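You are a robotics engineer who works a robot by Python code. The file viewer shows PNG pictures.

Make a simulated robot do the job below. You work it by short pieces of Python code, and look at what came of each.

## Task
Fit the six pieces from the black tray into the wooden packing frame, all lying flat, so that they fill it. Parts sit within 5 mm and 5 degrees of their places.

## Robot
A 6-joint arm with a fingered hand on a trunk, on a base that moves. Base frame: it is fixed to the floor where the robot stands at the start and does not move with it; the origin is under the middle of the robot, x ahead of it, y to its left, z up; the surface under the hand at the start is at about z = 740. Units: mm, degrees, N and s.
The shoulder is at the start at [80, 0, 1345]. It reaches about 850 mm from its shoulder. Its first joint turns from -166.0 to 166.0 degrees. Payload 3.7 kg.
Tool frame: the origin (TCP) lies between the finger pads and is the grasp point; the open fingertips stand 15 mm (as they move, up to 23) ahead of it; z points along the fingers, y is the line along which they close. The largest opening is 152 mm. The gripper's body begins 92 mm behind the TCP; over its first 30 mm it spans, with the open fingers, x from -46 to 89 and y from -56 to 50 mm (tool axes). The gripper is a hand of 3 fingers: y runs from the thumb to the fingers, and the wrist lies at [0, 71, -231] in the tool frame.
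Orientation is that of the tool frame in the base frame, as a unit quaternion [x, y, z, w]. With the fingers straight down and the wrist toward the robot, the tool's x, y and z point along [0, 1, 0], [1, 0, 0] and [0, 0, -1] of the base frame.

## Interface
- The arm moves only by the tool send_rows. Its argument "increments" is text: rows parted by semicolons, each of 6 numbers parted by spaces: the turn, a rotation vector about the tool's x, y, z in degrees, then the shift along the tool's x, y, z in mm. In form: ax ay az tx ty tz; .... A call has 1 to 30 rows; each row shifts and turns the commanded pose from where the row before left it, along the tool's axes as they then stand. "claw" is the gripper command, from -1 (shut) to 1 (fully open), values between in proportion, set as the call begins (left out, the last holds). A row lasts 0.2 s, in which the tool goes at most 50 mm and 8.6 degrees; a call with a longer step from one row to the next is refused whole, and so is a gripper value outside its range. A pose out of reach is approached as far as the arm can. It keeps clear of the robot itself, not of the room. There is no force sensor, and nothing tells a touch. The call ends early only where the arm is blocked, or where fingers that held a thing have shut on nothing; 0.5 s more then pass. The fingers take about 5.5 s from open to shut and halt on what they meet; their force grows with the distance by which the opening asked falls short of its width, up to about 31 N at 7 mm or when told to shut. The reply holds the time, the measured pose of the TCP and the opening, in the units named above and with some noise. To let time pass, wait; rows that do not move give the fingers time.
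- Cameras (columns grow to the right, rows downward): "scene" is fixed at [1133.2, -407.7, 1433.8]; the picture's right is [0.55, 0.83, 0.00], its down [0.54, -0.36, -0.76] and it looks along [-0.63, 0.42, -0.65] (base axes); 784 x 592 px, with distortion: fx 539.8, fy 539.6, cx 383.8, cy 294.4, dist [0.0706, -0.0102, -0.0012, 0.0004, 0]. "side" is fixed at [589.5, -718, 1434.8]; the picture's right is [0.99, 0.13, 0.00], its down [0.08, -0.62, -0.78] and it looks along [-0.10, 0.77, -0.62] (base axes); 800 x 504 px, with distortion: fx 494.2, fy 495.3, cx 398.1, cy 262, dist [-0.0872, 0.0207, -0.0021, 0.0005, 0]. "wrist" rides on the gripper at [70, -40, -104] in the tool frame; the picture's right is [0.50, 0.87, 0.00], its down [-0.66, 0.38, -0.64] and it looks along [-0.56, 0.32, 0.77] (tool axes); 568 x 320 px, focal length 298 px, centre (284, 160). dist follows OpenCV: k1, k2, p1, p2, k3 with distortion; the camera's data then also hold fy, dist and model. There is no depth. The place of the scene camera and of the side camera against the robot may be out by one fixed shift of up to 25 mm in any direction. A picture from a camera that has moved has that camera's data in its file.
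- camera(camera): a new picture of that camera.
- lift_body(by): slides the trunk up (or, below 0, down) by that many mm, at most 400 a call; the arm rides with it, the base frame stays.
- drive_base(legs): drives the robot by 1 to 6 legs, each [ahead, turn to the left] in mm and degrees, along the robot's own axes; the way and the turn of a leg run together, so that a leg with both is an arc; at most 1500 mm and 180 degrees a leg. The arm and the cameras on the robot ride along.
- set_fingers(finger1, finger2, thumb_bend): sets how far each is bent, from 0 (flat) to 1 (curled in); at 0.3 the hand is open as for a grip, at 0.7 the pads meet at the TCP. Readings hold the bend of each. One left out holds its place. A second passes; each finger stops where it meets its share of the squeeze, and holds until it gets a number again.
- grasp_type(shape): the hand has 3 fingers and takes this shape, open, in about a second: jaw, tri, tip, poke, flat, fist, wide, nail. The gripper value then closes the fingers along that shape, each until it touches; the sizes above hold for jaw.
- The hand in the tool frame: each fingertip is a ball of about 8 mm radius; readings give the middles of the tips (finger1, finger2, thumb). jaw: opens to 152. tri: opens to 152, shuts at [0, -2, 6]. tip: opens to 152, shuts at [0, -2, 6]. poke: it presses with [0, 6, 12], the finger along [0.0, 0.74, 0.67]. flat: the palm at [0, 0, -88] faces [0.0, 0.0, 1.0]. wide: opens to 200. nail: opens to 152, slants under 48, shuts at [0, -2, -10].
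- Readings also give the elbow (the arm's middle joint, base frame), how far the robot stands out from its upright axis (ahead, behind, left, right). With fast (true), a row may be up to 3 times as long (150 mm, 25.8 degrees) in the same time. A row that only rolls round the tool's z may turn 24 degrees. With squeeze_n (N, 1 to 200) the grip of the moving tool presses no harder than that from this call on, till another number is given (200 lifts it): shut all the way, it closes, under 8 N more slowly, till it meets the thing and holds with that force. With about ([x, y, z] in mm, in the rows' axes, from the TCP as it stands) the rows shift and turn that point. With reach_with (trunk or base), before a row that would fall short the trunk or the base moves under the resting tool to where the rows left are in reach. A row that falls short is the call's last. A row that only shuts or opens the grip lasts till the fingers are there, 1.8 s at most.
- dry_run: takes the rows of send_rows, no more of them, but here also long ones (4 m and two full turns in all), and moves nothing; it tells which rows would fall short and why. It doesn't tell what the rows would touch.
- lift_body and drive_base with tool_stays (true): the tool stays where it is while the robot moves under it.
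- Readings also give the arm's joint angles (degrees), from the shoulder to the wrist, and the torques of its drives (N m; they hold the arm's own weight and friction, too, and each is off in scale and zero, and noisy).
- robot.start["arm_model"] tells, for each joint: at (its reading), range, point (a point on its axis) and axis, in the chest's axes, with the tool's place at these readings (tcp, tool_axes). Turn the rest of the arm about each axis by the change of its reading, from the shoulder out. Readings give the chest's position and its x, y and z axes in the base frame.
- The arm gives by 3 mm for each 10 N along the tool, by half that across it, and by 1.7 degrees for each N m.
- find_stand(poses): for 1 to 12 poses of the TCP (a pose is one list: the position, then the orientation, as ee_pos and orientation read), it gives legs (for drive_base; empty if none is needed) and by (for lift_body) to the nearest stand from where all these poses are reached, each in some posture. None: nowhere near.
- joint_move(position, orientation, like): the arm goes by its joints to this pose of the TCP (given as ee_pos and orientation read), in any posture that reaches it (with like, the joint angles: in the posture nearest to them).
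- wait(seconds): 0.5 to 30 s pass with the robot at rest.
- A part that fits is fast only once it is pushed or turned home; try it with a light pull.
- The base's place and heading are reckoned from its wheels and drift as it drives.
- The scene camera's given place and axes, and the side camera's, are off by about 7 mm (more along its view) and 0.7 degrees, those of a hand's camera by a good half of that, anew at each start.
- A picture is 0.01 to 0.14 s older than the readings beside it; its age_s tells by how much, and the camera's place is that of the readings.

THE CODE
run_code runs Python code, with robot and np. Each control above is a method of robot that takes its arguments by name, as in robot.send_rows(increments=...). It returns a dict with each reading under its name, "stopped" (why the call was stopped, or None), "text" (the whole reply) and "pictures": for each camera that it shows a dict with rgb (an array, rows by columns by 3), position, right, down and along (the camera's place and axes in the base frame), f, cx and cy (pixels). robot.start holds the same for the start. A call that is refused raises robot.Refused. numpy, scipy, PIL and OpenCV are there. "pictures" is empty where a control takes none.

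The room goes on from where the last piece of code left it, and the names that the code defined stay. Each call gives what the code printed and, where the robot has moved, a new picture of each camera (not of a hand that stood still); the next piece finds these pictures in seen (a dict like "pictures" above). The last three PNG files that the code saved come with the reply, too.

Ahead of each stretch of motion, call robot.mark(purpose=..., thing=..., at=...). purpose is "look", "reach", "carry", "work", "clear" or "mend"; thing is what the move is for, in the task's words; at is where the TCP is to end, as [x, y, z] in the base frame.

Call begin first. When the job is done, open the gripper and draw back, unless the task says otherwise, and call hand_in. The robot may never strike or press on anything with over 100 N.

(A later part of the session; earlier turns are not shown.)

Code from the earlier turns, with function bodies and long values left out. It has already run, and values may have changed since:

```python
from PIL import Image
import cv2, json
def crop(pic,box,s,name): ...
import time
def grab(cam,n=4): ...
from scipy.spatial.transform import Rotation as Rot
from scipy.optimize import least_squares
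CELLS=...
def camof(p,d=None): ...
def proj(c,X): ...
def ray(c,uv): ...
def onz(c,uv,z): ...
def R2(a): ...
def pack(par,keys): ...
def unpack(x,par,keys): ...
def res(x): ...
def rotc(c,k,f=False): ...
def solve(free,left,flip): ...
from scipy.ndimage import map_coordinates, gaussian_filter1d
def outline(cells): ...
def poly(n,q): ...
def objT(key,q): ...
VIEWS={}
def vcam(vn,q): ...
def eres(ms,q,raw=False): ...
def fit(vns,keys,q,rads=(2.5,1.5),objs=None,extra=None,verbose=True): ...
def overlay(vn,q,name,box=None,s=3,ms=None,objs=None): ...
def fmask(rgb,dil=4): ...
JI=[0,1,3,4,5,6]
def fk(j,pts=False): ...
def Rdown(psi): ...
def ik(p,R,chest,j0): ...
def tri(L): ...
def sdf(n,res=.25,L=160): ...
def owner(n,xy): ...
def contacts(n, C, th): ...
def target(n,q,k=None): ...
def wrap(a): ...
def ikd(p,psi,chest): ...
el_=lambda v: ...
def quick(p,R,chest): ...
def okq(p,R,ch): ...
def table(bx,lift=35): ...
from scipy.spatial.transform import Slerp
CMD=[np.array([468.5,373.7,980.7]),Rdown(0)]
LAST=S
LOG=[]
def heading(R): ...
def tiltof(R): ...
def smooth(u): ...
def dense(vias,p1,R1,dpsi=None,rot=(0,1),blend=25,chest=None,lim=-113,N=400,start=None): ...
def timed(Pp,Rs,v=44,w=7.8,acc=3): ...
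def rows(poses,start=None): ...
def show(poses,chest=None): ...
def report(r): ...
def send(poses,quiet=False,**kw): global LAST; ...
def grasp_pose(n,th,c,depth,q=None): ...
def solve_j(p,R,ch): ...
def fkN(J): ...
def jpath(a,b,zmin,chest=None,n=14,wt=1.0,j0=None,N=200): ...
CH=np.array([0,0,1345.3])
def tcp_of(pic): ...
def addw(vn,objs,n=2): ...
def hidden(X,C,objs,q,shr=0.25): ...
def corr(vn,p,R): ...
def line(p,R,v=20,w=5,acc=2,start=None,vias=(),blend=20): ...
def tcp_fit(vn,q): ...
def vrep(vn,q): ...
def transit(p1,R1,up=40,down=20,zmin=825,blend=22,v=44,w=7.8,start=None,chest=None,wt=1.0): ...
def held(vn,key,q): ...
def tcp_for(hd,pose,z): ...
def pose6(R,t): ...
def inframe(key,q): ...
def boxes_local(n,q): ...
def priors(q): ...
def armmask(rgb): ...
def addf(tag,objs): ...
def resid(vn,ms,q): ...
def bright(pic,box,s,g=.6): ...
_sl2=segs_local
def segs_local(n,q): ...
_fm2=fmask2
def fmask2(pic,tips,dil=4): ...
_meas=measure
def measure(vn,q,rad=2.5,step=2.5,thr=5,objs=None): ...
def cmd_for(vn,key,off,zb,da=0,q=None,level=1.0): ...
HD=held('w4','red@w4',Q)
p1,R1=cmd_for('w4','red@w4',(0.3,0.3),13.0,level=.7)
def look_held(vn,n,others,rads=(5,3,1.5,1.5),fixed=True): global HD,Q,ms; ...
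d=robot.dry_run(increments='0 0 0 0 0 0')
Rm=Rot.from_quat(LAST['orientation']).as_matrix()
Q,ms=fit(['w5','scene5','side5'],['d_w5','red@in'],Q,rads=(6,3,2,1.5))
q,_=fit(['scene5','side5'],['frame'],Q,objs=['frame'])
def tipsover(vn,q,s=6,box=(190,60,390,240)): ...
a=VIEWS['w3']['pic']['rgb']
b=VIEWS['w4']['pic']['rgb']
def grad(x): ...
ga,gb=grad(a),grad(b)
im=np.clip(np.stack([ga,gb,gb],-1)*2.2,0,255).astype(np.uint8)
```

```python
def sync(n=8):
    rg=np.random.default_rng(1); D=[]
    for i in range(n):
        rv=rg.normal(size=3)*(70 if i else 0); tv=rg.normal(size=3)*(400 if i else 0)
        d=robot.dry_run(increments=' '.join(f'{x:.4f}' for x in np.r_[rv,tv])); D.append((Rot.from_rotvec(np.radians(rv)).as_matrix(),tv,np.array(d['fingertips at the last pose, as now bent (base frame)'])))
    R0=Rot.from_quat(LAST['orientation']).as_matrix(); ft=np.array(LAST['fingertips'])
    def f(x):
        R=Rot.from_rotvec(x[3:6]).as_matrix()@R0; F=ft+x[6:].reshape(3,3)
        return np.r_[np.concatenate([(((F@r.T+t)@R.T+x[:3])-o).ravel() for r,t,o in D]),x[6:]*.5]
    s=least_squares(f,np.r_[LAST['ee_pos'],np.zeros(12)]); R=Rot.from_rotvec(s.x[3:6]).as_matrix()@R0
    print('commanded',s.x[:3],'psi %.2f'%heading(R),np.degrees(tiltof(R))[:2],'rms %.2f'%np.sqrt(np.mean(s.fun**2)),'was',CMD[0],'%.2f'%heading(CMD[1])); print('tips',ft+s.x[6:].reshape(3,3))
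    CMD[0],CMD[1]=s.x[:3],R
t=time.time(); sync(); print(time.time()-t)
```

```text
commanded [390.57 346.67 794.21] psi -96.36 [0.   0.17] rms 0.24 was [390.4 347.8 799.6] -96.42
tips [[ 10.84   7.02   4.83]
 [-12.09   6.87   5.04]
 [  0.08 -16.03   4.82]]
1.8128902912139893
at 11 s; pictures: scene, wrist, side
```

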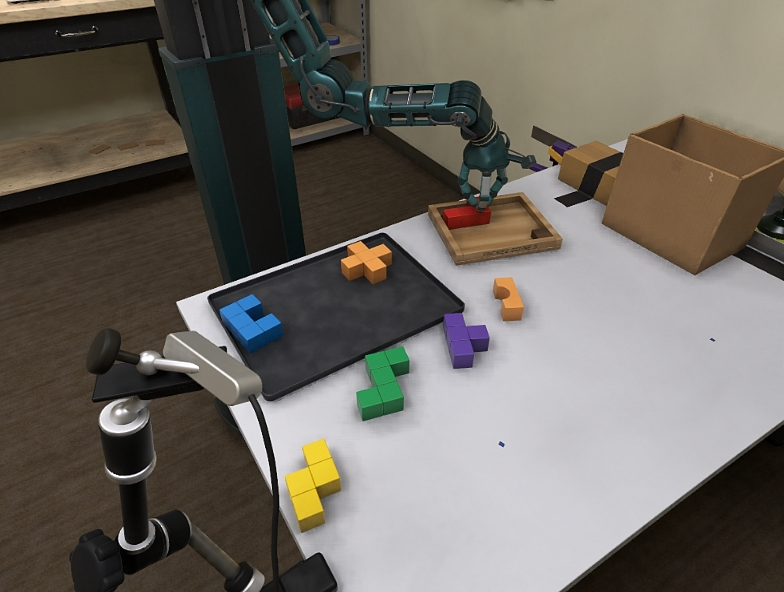

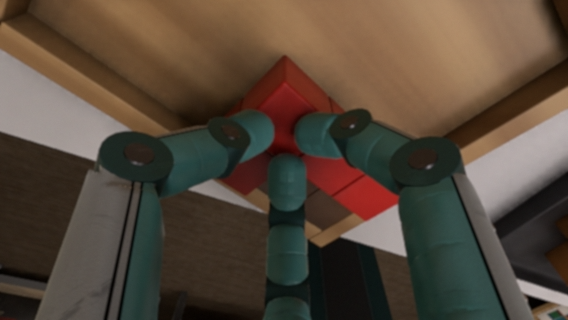

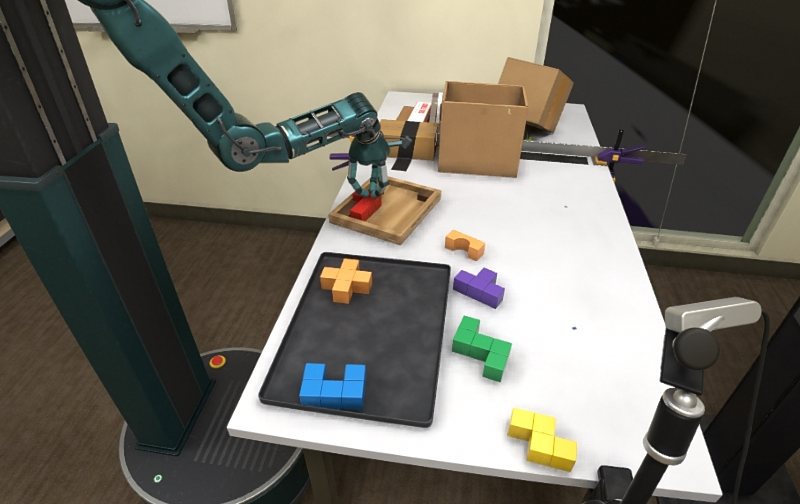

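```python
p1=CMD[0]+np.r_[R2(Q['frame'][2])@[-2.4,-4.0],1.0]
robot.mark(purpose='mend',thing='red L piece',at=[float(x) for x in p1])
r=send(line(p1,CMD[1],v=2.5))
def look_placed(vn,key,others,rads=(4,2,1.5),extra_keys=()):
    global Q,ms
    addw(vn,[key]+others); addf(vn[1:],[key]+[o for o in others if o=='frame' or '@' in o]); vs=[vn,'scene'+vn[1:],'side'+vn[1:]]
    q,_=fit(vs[1:],['frame',key],Q,rads=(2,1.5),verbose=False); print('frame moved',q['frame']-Q['frame']); Q[key]=q[key]
    Q,_=fit([vn],['d_'+vn],Q,rads=(7,4),verbose=False)
    Q,ms=fit(vs,['d_'+vn,key]+list(extra_keys),Q,rads=rads); vrep(vn,Q)
    for k in [key]+list(extra_keys): inframe(k,Q)
    overlay(vn,Q,'a.png')
Q['red@f']=target('red',Q)
look_placed('w6','red@f',['frame'])
```

```text
t 11.7 stopped None ee [389.3, 344.4, 800.5] cmd [386.94 343.74 795.21] psi -96.31 cmd -96.36 tilt [ 0.45 -0.25]
 width 0.0 bend [0.71, 0.71, 0.7] tips [[5.5, 3.5, 6.2], [-6.2, 3.1, 5.9], [0.3, -6.7, 6.3]] r [6.52 6.93 6.71]
 j [-42.3, 18.7, 0.0, 78.3, 27.7, -66.9, 134.5] tq [0.52, 4.95, -0.83, 2.11, -0.29, -0.64, 0.29] chest [-0.4, -0.7, 1345.4] [-1.4, -0.4, 0.2]
w6 tcp by camera [389.08 344.28 800.42] psi -96.37 tilt [ 0.51 -0.23] minus cmd [2.14 0.54 5.21] -0.00
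frame moved [-0.05 -0.1   0.15]
red@f [394.04 348.08 -19.82] +- [0.2  0.21 0.15]
n 990 median|e| 0.146
w6 fit tcp [389.27 343.57 799.6 ] psi -96.25 tilt [ 0.44 -0.33] | fit-cmd [ 2.33 -0.18  4.39] 0.11 [ 0.44 -0.5 ] | ee-cmd [2.36 0.66 5.29]
red@f off its place (frame axes) [0.91 1.94] angle 0.38 bottom over table 9.4 tilt
at 12 s; pictures: scene, wrist, side, a.png
```

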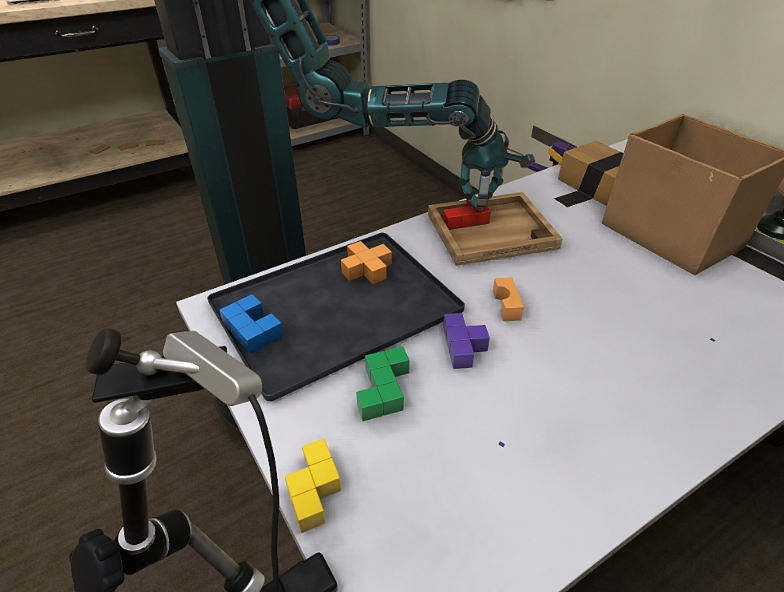

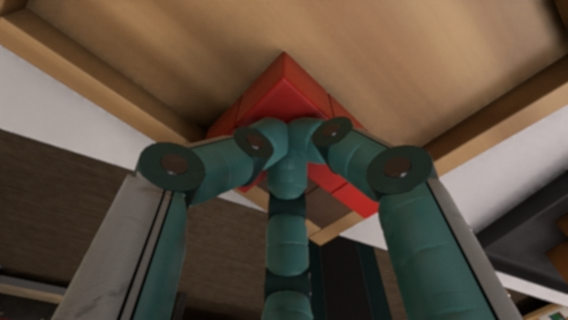

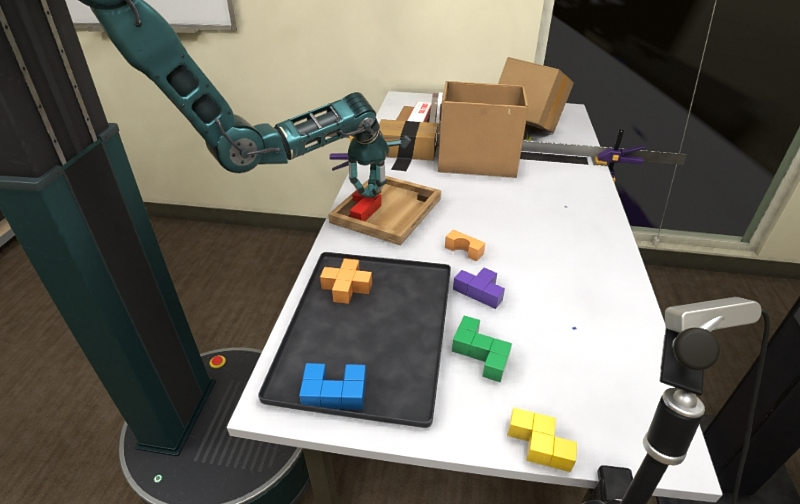

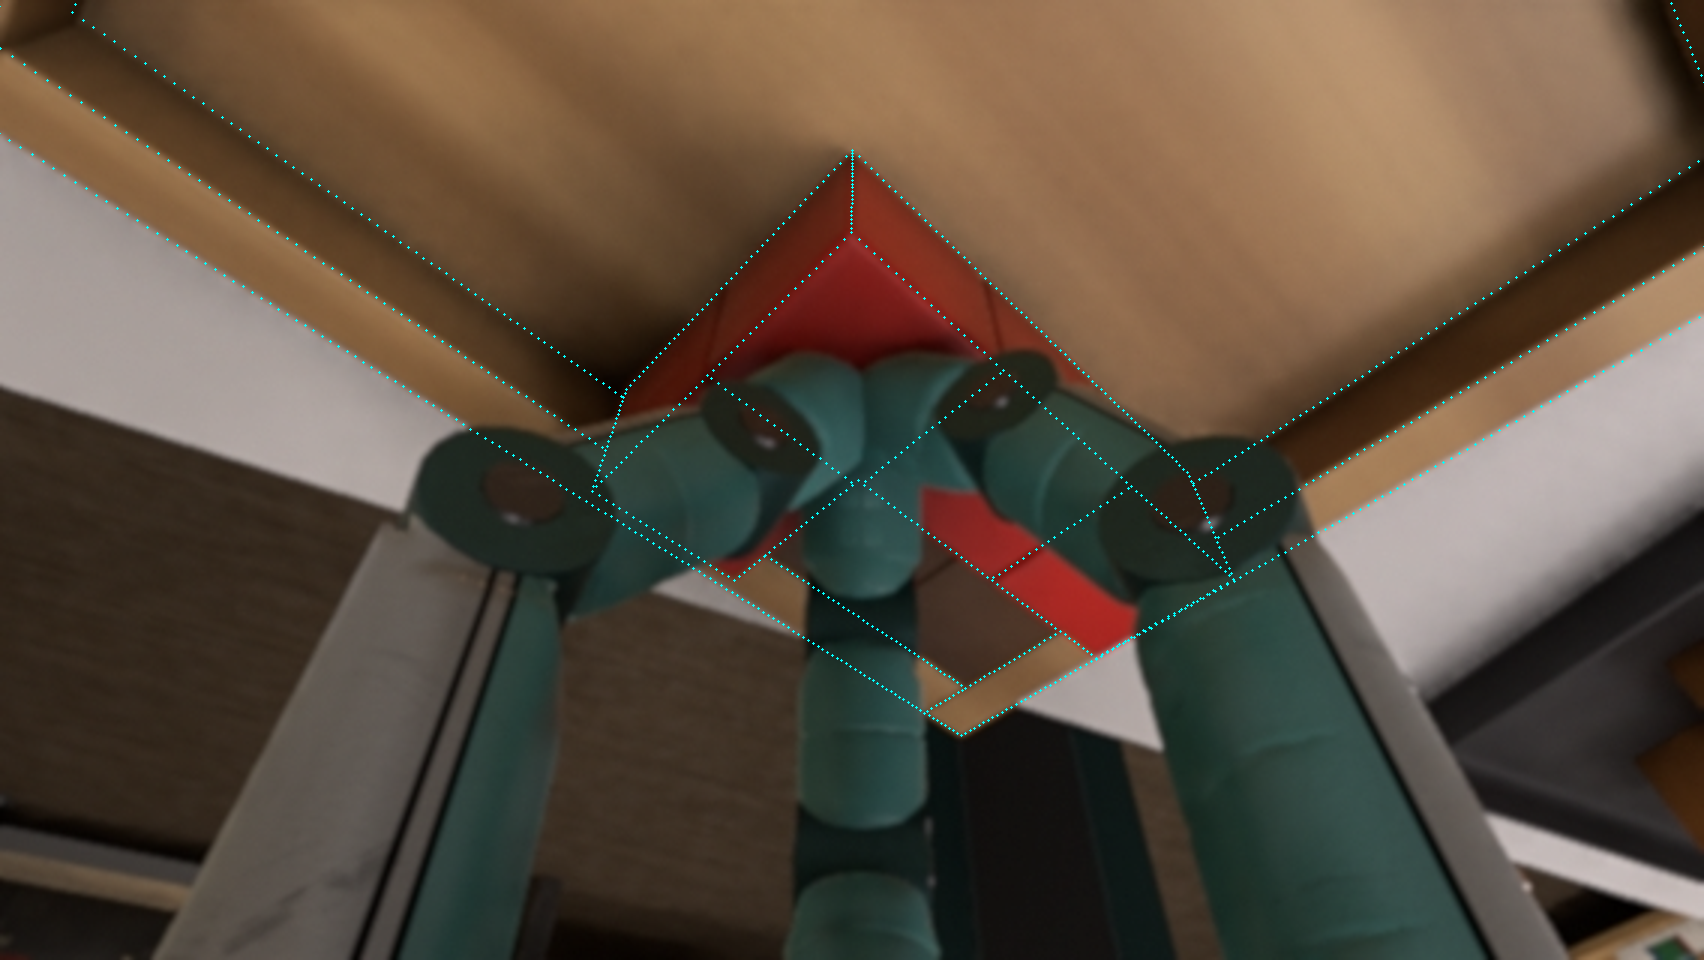

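```python
p1=CMD[0]+np.r_[R2(Q['frame'][2])@[-2.2,-3.8],2.0]
robot.mark(purpose='mend',thing='red L piece',at=[float(x) for x in p1])
r=send(line(p1,CMD[1],v=2.5))
Q['red@6']=Q['red@f'].copy()
for vn in('w6','scene6','side6'): VIEWS[vn]['objs']=['red@6','frame']
Q['red@f']=target('red',Q)
look_placed('w7','red@f',['frame'])
```

```text
t 12.4 stopped None ee [385.8, 341.2, 800.9] cmd [383.56 340.94 797.21] psi -96.31 cmd -96.36 tilt [ 0.33 -0.25]
 width 0.0 bend [0.71, 0.71, 0.7] tips [[5.5, 3.5, 6.2], [-6.2, 3.1, 5.9], [0.3, -6.7, 6.3]] r [6.52 6.93 6.71]
 j [-42.4, 18.0, 0.0, 79.5, 27.4, -67.3, 134.9] tq [-0.23, 6.29, -0.51, 3.79, 0.07, -0.62, 0.32] chest [-0.1, -0.6, 1345.4] [-1.4, -0.4, 0.2]
w7 tcp by camera [386.29 341.68 800.27] psi -96.36 tilt [ 0.41 -0.24] minus cmd [2.73 0.74 3.07] 0.00
frame moved [-0.13 -0.11  0.15]
red@f [393.93 348.09 -19.75] +- [0.21 0.2  0.15]
n 1020 median|e| 0.15
w7 fit tcp [385.99 341.11 799.62] psi -96.33 tilt [ 0.3  -0.26] | fit-cmd [2.43 0.18 2.41] 0.03 [ 0.3  -0.44] | ee-cmd [2.24 0.26 3.69]
red@f off its place (frame axes) [0.84 1.9 ] angle 0.45 bottom over table 9.4 tilt
at 12 s; pictures: scene, wrist, side, a.png
```

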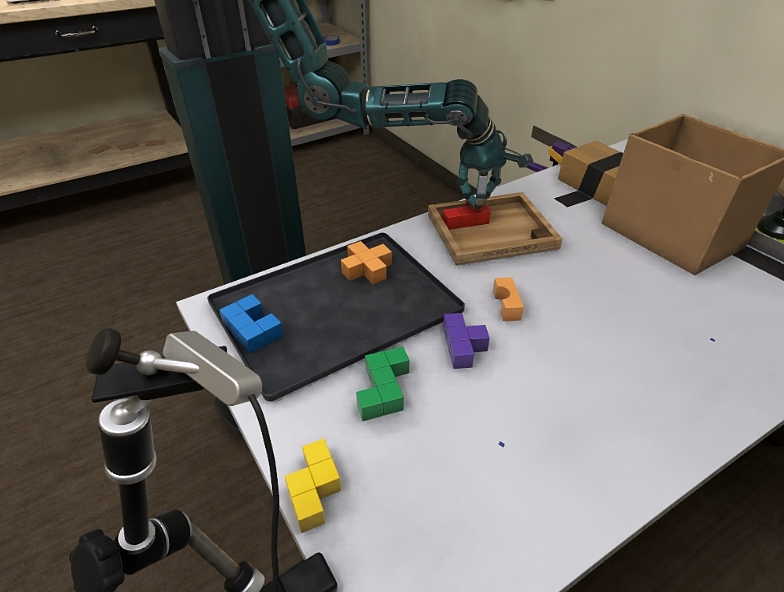

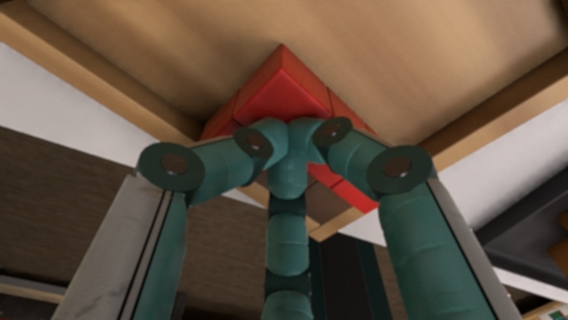

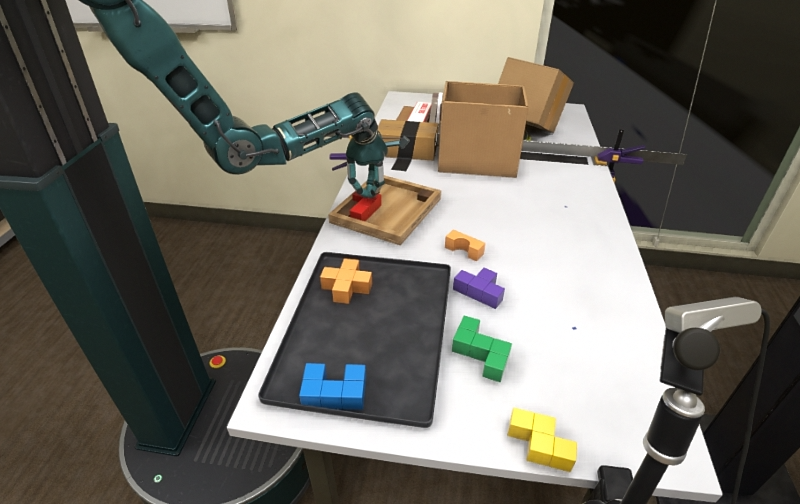

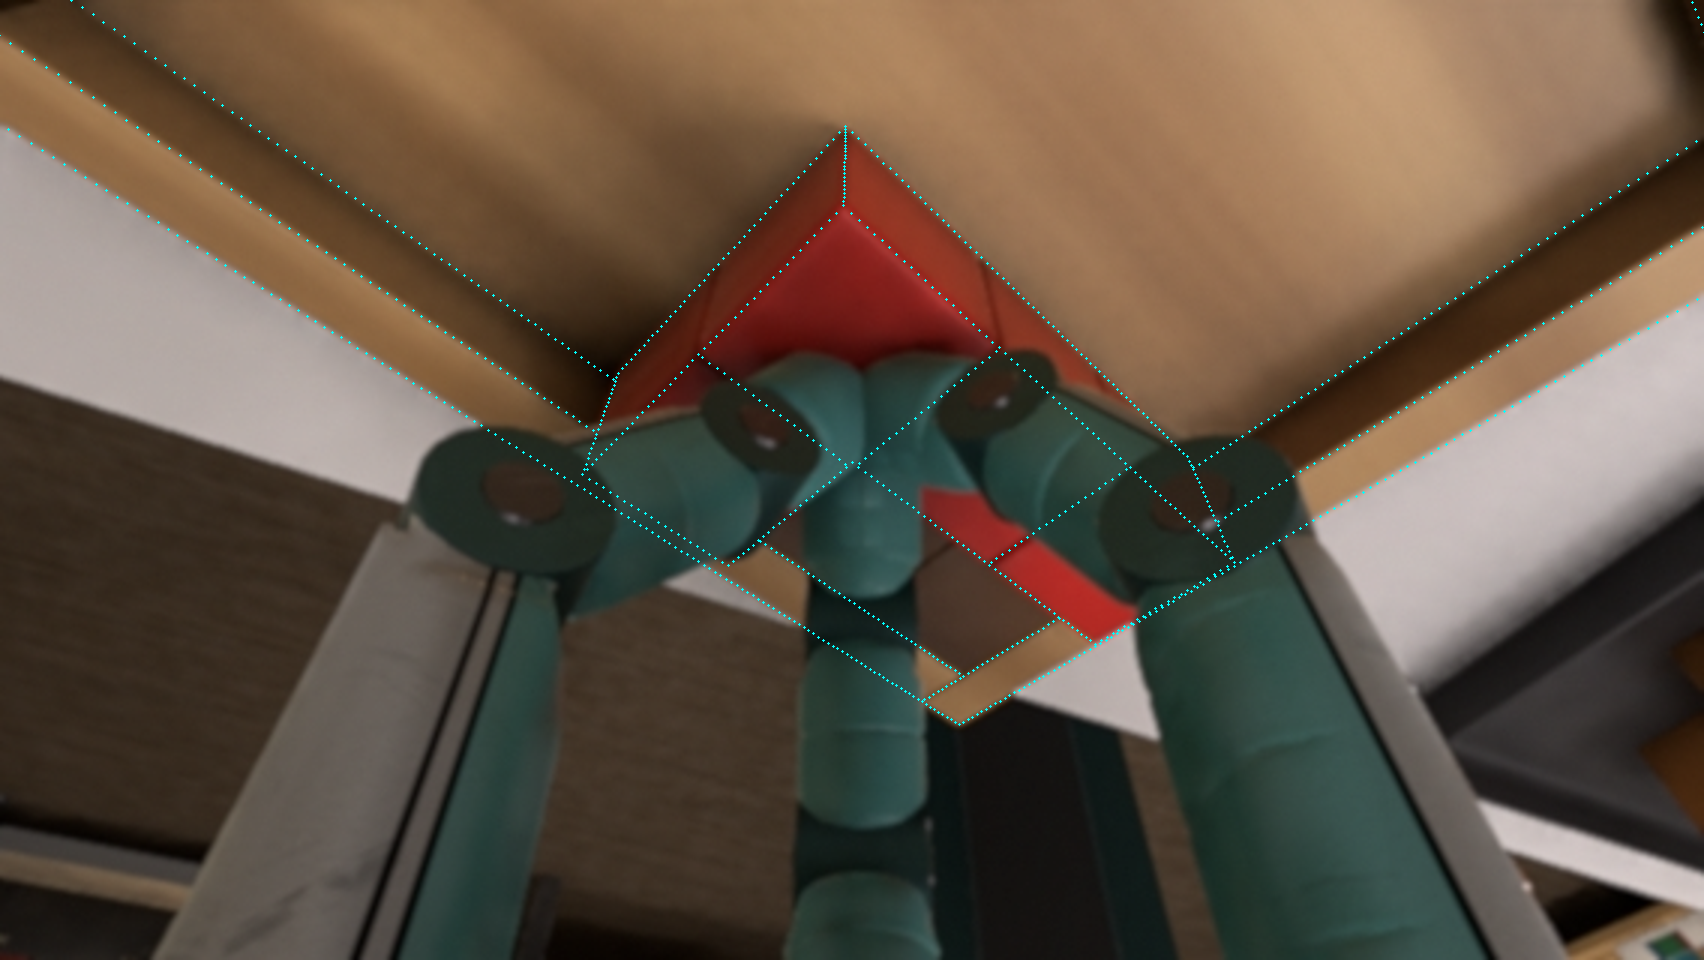

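```python
def jac(j,tip=(0,0,14)):
    f=lambda j:(lambda R,t:t+R@np.array(tip,float))(*fk(j)); return np.array([(f(j+np.eye(6)[i]*.01)-f(j))/np.radians(.01)/1000 for i in range(6)])
b=np.array(LOG[3][2]['joint torques'])[JI]; W=1/np.array([.5,.6,.3,.1,.1,.04])
for l in LOG[4:]:
    j=np.array(l[2]['joint angles'])[JI]; dt=np.array(l[2]['joint torques'])[JI]-b; Jm=jac(j)
    F=np.linalg.lstsq(Jm*W[:,None],dt*W,rcond=None)[0]; print('force by hand',F,'resid',dt-Jm@F)
for vn in('w5','w6','w7'):
    t,R=tcp_fit(vn,Q); Ro,to=objT('red@f',Q); print(((np.array(VIEWS[vn]['read']['fingertips'])@R.T+t)-to)@Ro-[0,0,Q['H'][0]])
t,R=tcp_fit('w4',Q); Ro,to=objT('red@w4',Q); print('held',((np.array(VIEWS['w4']['read']['fingertips'])@R.T+t)-to)@Ro-[0,0,Q['H'][0]])
```

```text
force by hand [  1.18   1.18 -10.98] resid [-1.07  0.63 -0.09 -0.13  0.02  0.03]
force by hand [ -1.02  -1.67 -11.58] resid [-0.56  0.13  0.02 -0.05 -0.    0.  ]
force by hand [-1.76 -1.95 -6.55] resid [-1.13 -0.47  0.27 -0.01 -0.06 -0.04]
[[ 10.31  -8.65   9.41]
 [-12.43 -13.31   9.66]
 [ -5.94  10.99   9.85]]
[[  3.32  -7.9    9.26]
 [ -8.15 -10.24   9.51]
 [ -4.11   0.81   9.22]]
[[  1.07 -11.34   9.29]
 [-10.4  -13.67   9.55]
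 [ -6.36  -2.62   9.23]]
held [[ 23.33 -11.18  -9.  ]
 [-21.64 -23.03  -9.56]
 [ -8.31  21.02  -9.32]]
at 12 s; pictures: none, as the robot has not moved
```

```python
T=target('red',Q); fr=lambda c,z: np.r_[T[:2]+R2(T[2])@np.array(c,float),z]
err=np.array([1.2,-.8,-1.0]); R1=Rdown(T[2]+285)
pa=fr((-6.5,-5.5),803)-err; pb=fr((-8,-7),787)-err; pc=fr((-16,-16),786.5)-err
robot.mark(purpose='mend',thing='red L piece',at=[float(x) for x in pc])
poses=line(pa,R1,v=6); poses+=[(pa,R1)]*(10-len(poses))
r=send(poses,claw=-0.18)
```

```text
t 14.5 stopped None ee [384.0, 344.3, 803.7] cmd [383.45 344.35 804.  ] psi -95.16 cmd -95.20 tilt [0. 0.]
 width 61.6 bend [0.54, 0.54, 0.53] tips [[33.7, 20.2, 6.3], [-33.2, 19.8, 8.0], [-0.7, -39.1, 5.7]] r [39.29 38.66 39.11]
 j [-42.7, 18.4, 0.0, 79.7, 27.6, -68.7, 134.4] tq [0.16, 11.11, -0.37, 5.39, 0.24, 0.22, 0.22] chest [-0.7, -0.2, 1344.7] [-1.4, -0.4, 0.2]
at 15 s; pictures: scene, wrist, side
```

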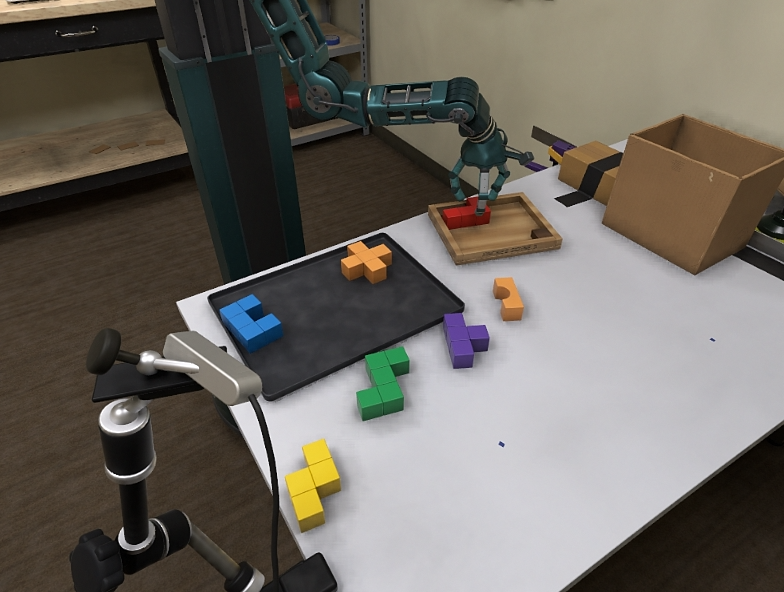

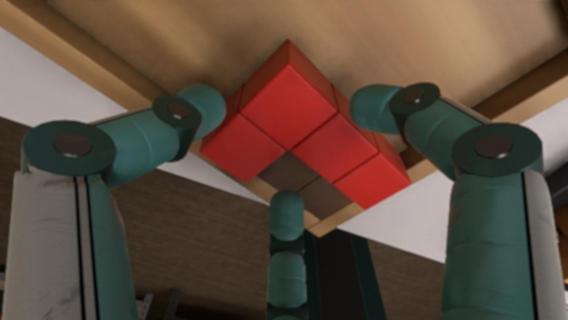

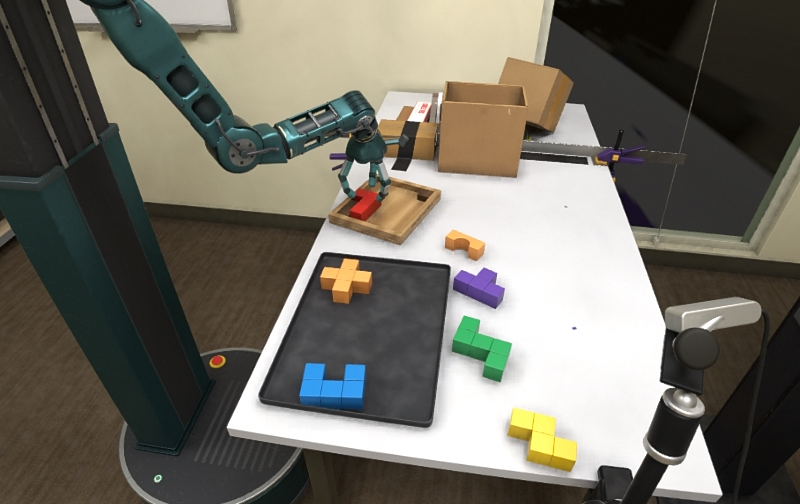

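```python
def retire(key,tag):
    new=key.split('@')[0]+'@'+tag; Q[new]=Q[key].copy()
    for v in VIEWS.values(): v['objs']=[new if o==key else o for o in v['objs']]
def tips_in(vn,key):
    t,R=tcp_fit(vn,Q); Ro,to=objT(key,Q); print('tips in',key,(((np.array(VIEWS[vn]['read']['fingertips'])@R.T+t)-to)@Ro-[0,0,Q['H'][0]]).round(1).tolist())
look_placed('w8','red@f',['frame']); tips_in('w8','red@f')
err=tcp_fit('w8',Q)[0]-CMD[0]
pb=fr((-7,-6),787.5)-err; pc=fr((-16,-16),786.5)-err
r=send(line(pc,R1,v=7,vias=[pb],blend=5))
retire('red@f','8'); Q['red@f']=target('red',Q)
look_placed('w9','red@f',['frame']); tips_in('w9','red@f')
```

```text
w8 tcp by camera [384.79 344.53 803.29] psi -95.14 tilt [ 0.03 -0.07] minus cmd [ 1.34  0.19 -0.71] 0.06
frame moved [-0.15 -0.03  0.15]
red@f [393.72 347.89 -19.68] +- [0.12 0.16 0.09]
n 1132 median|e| 0.157
w8 fit tcp [384.06 342.99 802.43] psi -95.02 tilt [-0.08 -0.01] | fit-cmd [ 0.61 -1.36 -1.57] 0.18 [-0.08 -0.01] | ee-cmd [ 0.55 -0.05 -0.3 ]
red@f off its place (frame axes) [0.74 1.63] angle 0.52 bottom over table 9.4 tilt 
tips in red@f [[30.3, -18.9, 12.0], [-34.5, -35.4, 10.3], [-18.0, 29.8, 12.5]]
t 16.0 stopped None ee [370.8, 338.6, 788.7] cmd [371.5  338.33 788.07] psi -95.16 cmd -95.20 tilt [ 0.11 -0.12]
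 width 62.3 bend [0.53, 0.54, 0.53] tips [[34.7, 20.2, 7.1], [-33.2, 19.8, 8.0], [0.3, -40.0, 5.2]] r [40.15 38.66 40.  ]
 j [-43.3, 15.8, 0.0, 80.1, 27.8, -66.4, 133.8] tq [0.49, 8.62, -0.42, 6.03, 0.46, -0.25, 0.38] chest [-0.3, 0.0, 1344.7] [-1.4, -0.4, 0.2]
w9 tcp by camera [372.34 338.62 787.39] psi -95.08 tilt [ 0.12 -0.19] minus cmd [ 0.84  0.29 -0.68] 0.12
frame moved [-0.18 -0.03  0.16]
red@f [389.9  345.36 -20.12] +- [0.11 0.15 0.09]
n 1092 median|e| 0.179
w9 fit tcp [371.25 336.59 786.32] psi -95.01 tilt [-0.03 -0.06] | fit-cmd [-0.26 -1.74 -1.75] 0.19 [-0.03 -0.06] | ee-cmd [-0.7   0.27  0.63]
red@f off its place (frame axes) [-2.16 -2.  ] angle 0.08 bottom over table 9.4 tilt 
tips in red@f [[24.3, -25.1, -4.9], [-41.4, -42.4, -5.8], [-24.6, 24.0, -3.0]]
at 16 s; pictures: scene, wrist, side, a.png
```

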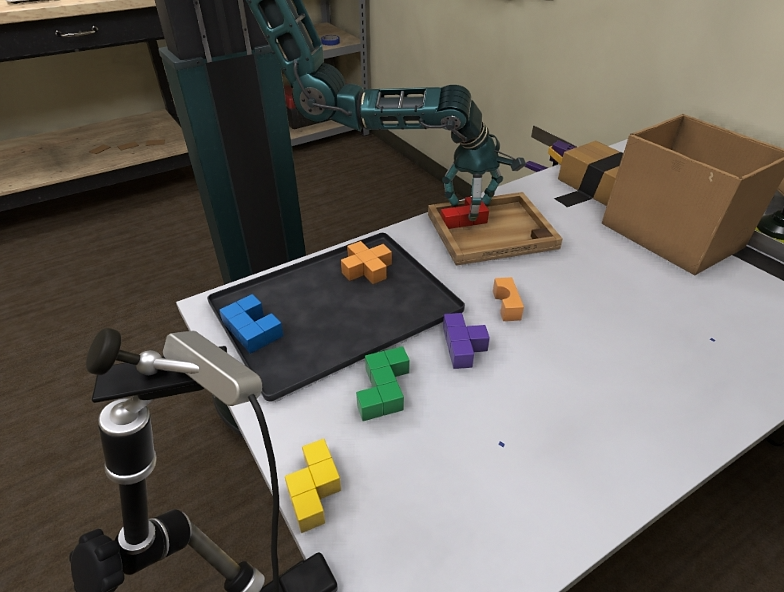

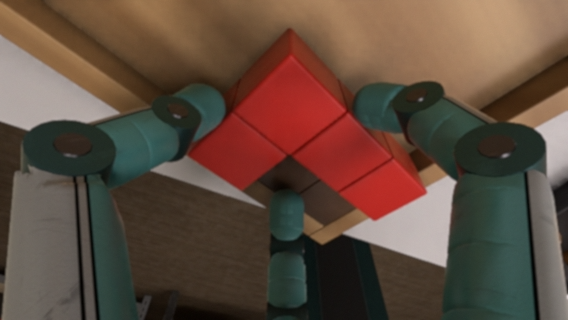

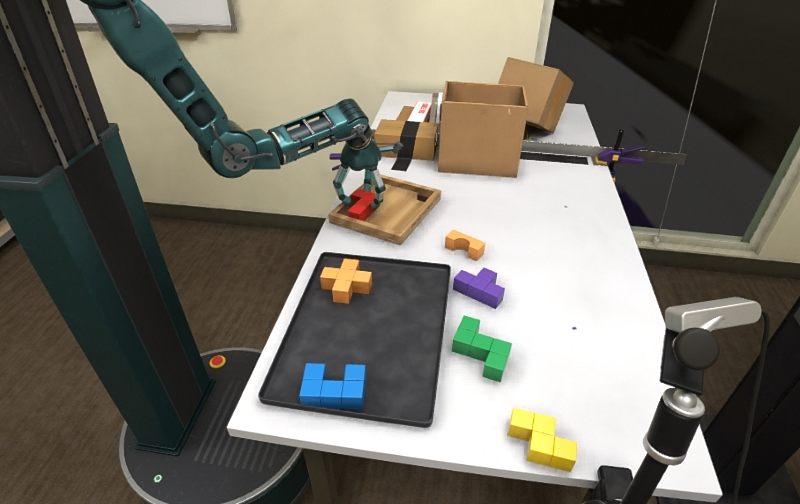

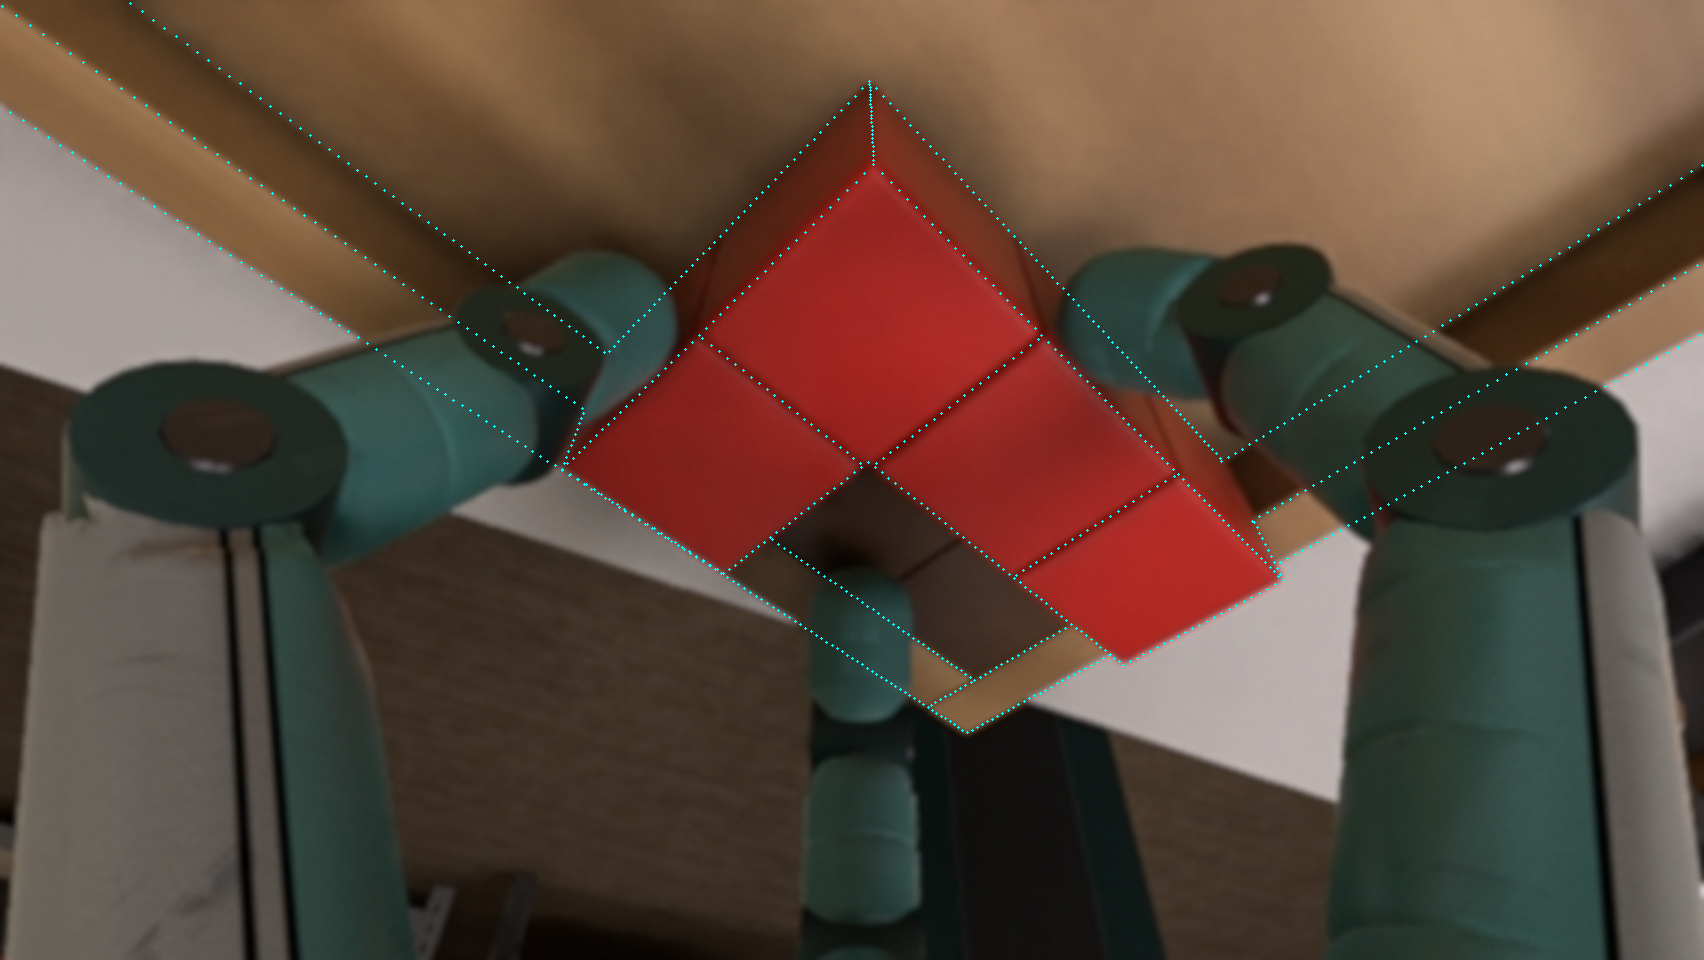

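```python
for k in ['d_w5','d_w6','d_w7','red@in','red@6']: Q.pop(k,None)
for t_ in '567':
    for c in('w','scene','side'): VIEWS.pop(c+t_,None)
t=time.time(); Q,ms=fit(list(VIEWS),list(Q),Q,rads=(1.5,)); print(time.time()-t); inframe('red@f',Q)
for vn in VIEWS:
    if VIEWS[vn]['cam']=='wrist': vrep(vn,Q)
pg,Rg=grasp_pose('blue',270,(0,-8.3),8); print(pg,heading(Rg),quick(pg,Rg,CH))
def transit(p1,R1,up=40,down=20,zmin=825,blend=22,v=44,w=7.8,start=None,chest=None,wt=1.0):
    p0,R0=start or CMD; vec=lambda u: np.array([0,0,u]) if np.isscalar(u) else np.array(u)
    a=(p0+vec(up),R0); b=(p1+vec(down),R1)
    Pm,Rm=jpath(a,b,zmin,chest=chest,wt=wt)
    Pp=np.r_[[p0],Pm,[p1]]; RR=Rot.from_matrix(np.array([R0]+Rm+[R1]))
    c=np.hypot(np.linalg.norm(np.diff(Pp,axis=0),axis=1),2*np.degrees((RR[:-1].inv()*RR[1:]).magnitude()))+1e-6; s=np.r_[0,np.cumsum(c)]; N=400; u=np.linspace(0,s[-1],N)
    X=np.c_[np.stack([np.interp(u,s,Pp[:,i]) for i in range(3)],1),Slerp(s,RR)(u).as_matrix().reshape(-1,9)]
    E=np.r_[2*X[0]-X[:0:-1],X,2*X[-1]-X[-2::-1]]; X=gaussian_filter1d(E,blend*.5/s[-1]*N,axis=0)[N-1:2*N-1]
    Rs=list(Rot.from_matrix(X[:,3:].reshape(-1,3,3)).as_matrix())
    return timed(X[:,:3],Rs,v,w,acc=5)
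poses=transit(pg+[0,0,28],Rg,up=np.r_[R2(-20)@[7,7],28],down=0,zmin=812); show(poses)
print(robot.dry_run(increments=rows(poses+line(pg,Rg,start=poses[-1])))['text'])
```

```text
cell [34.07] +- [0.07]
H [32.58] +- [0.13]
zt [742.44] +- [2.25]
ztray [3.37] +- [0.18]
frame [431.   351.05 -20.22] +- [0.7  0.76 0.11]
fdim [ 85.76 102.79  13.55  26.71] +- [0.17 0.2  0.06 0.2 ]
scene [10.87  2.87  0.91 -0.1  -0.42  0.34] +- [1.94 2.01 2.69 0.05 0.09 0.07]
side [ 5.24 -9.62 12.15 -0.25  0.04 -0.39] +- [2.09 1.99 2.69 0.04 0.09 0.08]
wrist [-2.09 -1.77 -0.6   0.47 -0.01 -0.01] +- [0.74 1.53 1.76 0.09 0.12 0.12]
orange [390.92  49.45  -1.45] +- [0.85 0.97 0.17]
red [517.48 -25.33   5.52] +- [0.92 0.99 0.12]
blue [ 427.56 -232.44    6.04] +- [1.2  1.33 0.19]
purple [662.58  63.61 -28.42] +- [0.94 0.94 0.29]
green [669.35 -94.06 -15.76] +- [1.09 1.11 0.18]
yellow [ 758.21 -286.05  -10.32] +- [1.42 1.42 0.22]
gap [1.08] +- [0.03]
fblk [ 9.62 26.71 34.24 34.24 68.31] +- [0.22 0.21 0.2  0.21 0.26]
gapb [0.69] +- [0.05]
red@h3 [518.28 -25.83   6.62 746.56   0.59  -0.17] +- [0.93 1.   0.17 2.26 0.16 0.2 ]
red@w4 [396.55 350.82 -20.46 774.44   0.58  -0.29] +- [0.75 0.78 0.16 2.25 0.16 0.18]
red@f [391.11 346.15 -20.14] +- [0.73 0.79 0.14]
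red@8 [394.9  348.65 -19.71] +- [0.73 0.79 0.14]
n 8101 median|e| 0.153
8.797823190689087
red@f off its place (frame axes) [-1.63 -1.37] angle 0.08 bottom over table 9.6 tilt 
wrist0 fit tcp [468.72 373.67 980.07] psi 0.01 tilt [ 0.01 -0.08] | fit-cmd [ 0.22 -0.03 -0.63] 0.01 [ 0.01 -0.08] | ee-cmd [-1.   1.1 -1. ]
w1 fit tcp [515.99 -33.65 821.58] psi -69.65 tilt [ 0.5  -0.15] | fit-cmd [-1.72 -1.4   0.96] -0.16 [ 0.5  -0.15] | ee-cmd [-1.61 -0.54 -0.91]
w2 fit tcp [517.32 -28.64 773.86] psi -69.55 tilt [-0.49 -0.11] | fit-cmd [-0.09  1.18 -0.4 ] -0.16 [-0.23 -0.13] | ee-cmd [-1.31  2.53 -0.36]
w3 fit tcp [516.33 -30.43 775.95] psi -69.58 tilt [ 0.46 -0.02] | fit-cmd [0.33 1.17 0.45] -0.05 [ 0.46 -0.02] | ee-cmd [-0.2  2.7 -0.1]
w4 fit tcp [392.23 347.47 803.29] psi -96.43 tilt [ 0.15 -0.02] | fit-cmd [ 1.37 -0.14 -1.85] 0.07 [ 0.18 -0.27] | ee-cmd [ 1.14  1.29 -1.34]
w8 fit tcp [384.75 344.1  802.99] psi -95.03 tilt [-0.04 -0.05] | fit-cmd [ 1.29 -0.25 -1.01] 0.17 [-0.04 -0.05] | ee-cmd [ 0.55 -0.05 -0.3 ]
w9 fit tcp [371.97 337.73 786.88] psi -95.01 tilt [ 0.   -0.12] | fit-cmd [ 0.47 -0.59 -1.19] 0.19 [ 0.   -0.12] | ee-cmd [-0.7   0.27  0.63]
[ 428.44 -240.69  776.39] -83.95674891933797 (np.float64(25.937846741248904), np.float64(-110.44074844096876), np.float64(45.80788599825363), np.float64(1081.3563102229048), np.float64(33.85378100131672), np.float64(47.38724309530386))
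IK error 8.485281264054591e-06 7.098900276041001
[374. 339. 796.] psi -95 tilt 0.0 [ 101.  -68.  135. 1027.   16.   81.]
[381. 338. 811.] psi -95 tilt 0.1 [ 107.  -71.  135. 1029.   17.   83.]
[392. 316. 815.] psi -95 tilt 0.4 [ 112.  -74.  133. 1028.   17.   85.]
[405. 285. 814.] psi -95 tilt 0.7 [ 118.  -77.  129. 1025.   15.   87.]
[421. 245. 814.] psi -95 tilt 0.7 [ 123.  -80.  124. 1022.   14.   88.]
[435. 205. 814.] psi -96 tilt 0.6 [ 126.  -84.  119. 1021.   13.   89.]
[448. 165. 815.] psi -96 tilt 0.5 [ 128.  -87.  115. 1020.   13.   90.]
[459. 124. 815.] psi -97 tilt 0.5 [ 127.  -91.  110. 1021.   13.   90.]
[468.  82. 817.] psi -98 tilt 0.4 [ 124.  -94.  106. 1023.   14.   89.]
[476.  41. 818.] psi -98 tilt 0.4 [ 119.  -98.  101. 1025.   16.   87.]
[481.  -2. 819.] psi -98 tilt 0.3 [ 111. -101.   97. 1030.   17.   85.]
[484. -44. 821.] psi -98 tilt 0.3 [ 102. -104.   92. 1035.   20.   82.]
[484. -86. 822.] psi -98 tilt 0.2 [  91. -107.   86. 1042.   22.   78.]
[ 480. -129.  822.] psi -96 tilt 0.2 [  79. -109.   79. 1050.   25.   73.]
[ 471. -170.  820.] psi -94 tilt 0.5 [  67. -112.   71. 1059.   28.   68.]
[ 458. -201.  816.] psi -91 tilt 0.7 [  57. -114.   64. 1066.   30.   64.]
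[ 445. -222.  811.] psi -88 tilt 0.5 [  49. -116.   57. 1071.   31.   60.]
[ 434. -235.  807.] psi -85 tilt 0.2 [  44. -117.   52. 1073.   32.   58.]
[ 428. -241.  804.] psi -84 tilt 0.0 [  42. -117.   50. 1075.   32.   57.]
would fall short: row 18 (row 18: joint 5 at its end (1 is at the shoulder); short by 17.0 mm and 2.0 degrees; another posture of the arm reaches the last pose; with reach_with the robot looks for a place from which the rows are in reach)
fingertips at the last pose, as now bent (base frame): [[465.0, -257.0, 770.0], [397.0, -264.0, 770.0], [424.0, -201.0, 771.0]]
at 16 s; pictures: scene, wrist, side
```

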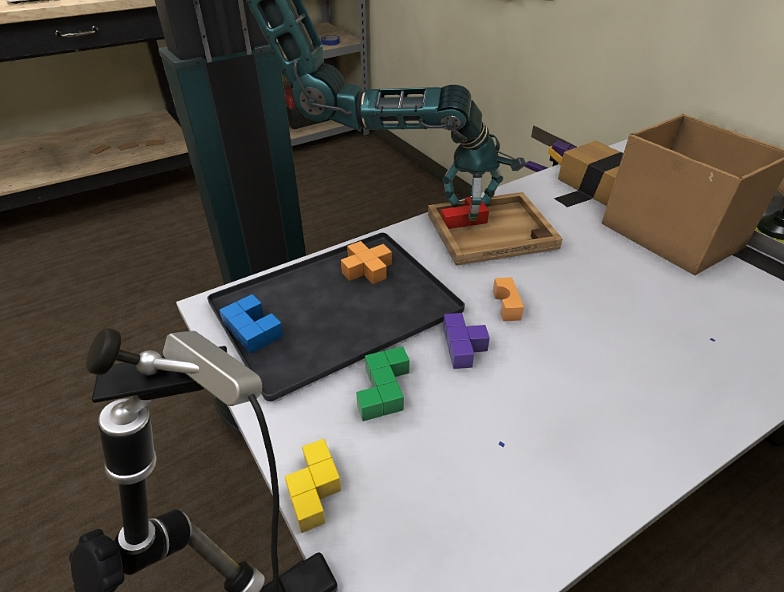

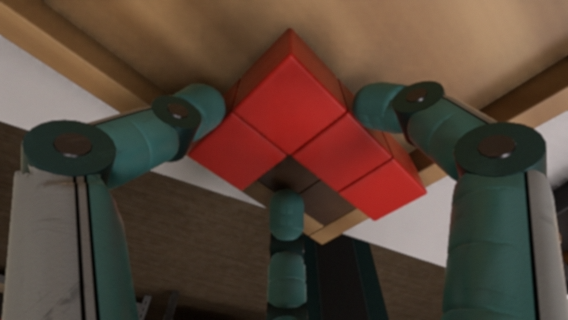

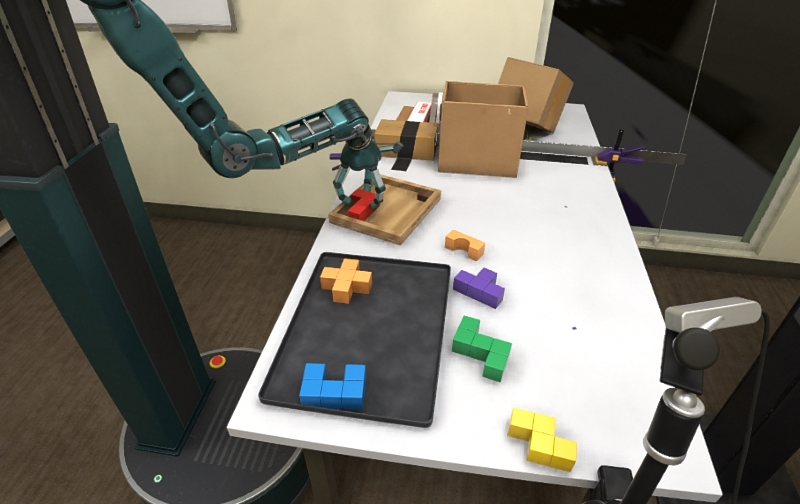

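```python
def lift(by):
    global LAST,CH
    r=robot.lift_body(by=by); LAST=r; CMD[0]=CMD[0]+[0,0,by]; CH=CH+[0,0,by]; report(r); return r
p1=CMD[0]+np.r_[R2(-20)@[3,3],3]
robot.mark(purpose='clear',thing='red L piece',at=[float(x) for x in p1+[0,0,25]])
send([(p1,CMD[1])],claw=0.0)
lift(25); sync()
poses=transit(pg+[0,0,28],Rg,up=0,down=0,zmin=815)
d=robot.dry_run(increments=rows(poses+line(pg,Rg,start=poses[-1])))['text']; print(d)
if d.startswith('every'):
    robot.mark(purpose='reach',thing='blue U piece',at=[float(x) for x in pg])
    send(poses)
    addw('w10',['blue']); Q,ms=fit(['w10'],['d_w10'],Q,rads=(8,4,2,1.5)); vrep('w10',Q); tips_in('w10','blue'); overlay('w10',Q,'a.png')
```

```text
t 16.7 stopped None ee [373.8, 339.5, 790.5] cmd [375.35 340.12 791.07] psi -95.16 cmd -95.20 tilt [0.01 0.11]
 width 76.8 bend [0.5, 0.5, 0.5] tips [[40.9, 22.9, 6.1], [-40.0, 23.3, 7.0], [0.4, -47.6, 6.3]] r [46.87 46.29 47.6 ]
 j [-43.0, 16.5, 0.0, 79.6, 27.8, -66.8, 133.8] tq [0.69, 10.15, -0.73, 5.55, 0.24, 0.32, 0.16] chest [-0.5, -0.1, 1344.7] [-1.4, -0.4, 0.2]
t 17.6 stopped None ee [375.1, 339.4, 814.4] cmd [375.35 340.12 816.07] psi -95.16 cmd -95.20 tilt [0. 0.]
 width 76.4 bend [0.5, 0.5, 0.5] tips [[40.9, 22.9, 6.1], [-40.1, 23.2, 5.4], [0.4, -47.6, 6.3]] r [46.87 46.33 47.6 ]
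 j [-43.1, 16.6, 0.0, 79.5, 27.8, -66.7, 133.8] tq [-0.15, 10.1, -0.81, 6.28, 0.2, 0.14, 0.25] chest [0.1, 1.0, 1370.2] [-1.4, -0.4, 0.2]
commanded [374.8  340.14 815.58] psi -95.22 [-0.03 -0.01] rms 0.26 was [375.35 340.12 816.07] -95.20
tips [[ 41.23  22.99   5.87]
 [-39.94  23.09   5.97]
 [  0.3  -47.08   5.83]]
every row is in reach
fingertips at the last pose, as now bent (base frame): [[472.0, -259.0, 770.0], [391.0, -268.0, 770.0], [424.0, -194.0, 770.0]]
t 21.8 stopped None ee [431.2, -241.2, 804.5] cmd [ 428.44 -240.69  804.39] psi -83.93 cmd -83.96 tilt [0. 0.]
 width 76.1 bend [0.5, 0.5, 0.5] tips [[40.9, 22.9, 6.1], [-40.1, 23.2, 5.4], [0.4, -47.6, 6.3]] r [46.87 46.33 47.6 ]
 j [40.9, 33.9, 0.0, 48.2, 27.9, -111.1, 46.4] tq [1.01, 13.05, -0.5, 4.83, 0.38, -0.56, 0.2] chest [0.2, 0.6, 1370.1] [-1.4, -0.4, 0.2]
w10 tcp by camera [ 429.87 -239.73  803.8 ] psi -83.85 tilt [0.04 0.03] minus cmd [ 1.43  0.96 -0.59] 0.11
n 297 median|e| 0.085
w10 fit tcp [ 430.61 -240.53  804.6 ] psi -83.92 tilt [0.03 0.16] | fit-cmd [2.17 0.16 0.22] 0.03 [0.03 0.16] | ee-cmd [ 2.76 -0.51  0.11]
tips in blue [[43.1, -31.2, 20.0], [-37.9, -31.6, 20.9], [2.5, 39.2, 20.0]]
at 22 s; pictures: scene, wrist, side, a.png
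```

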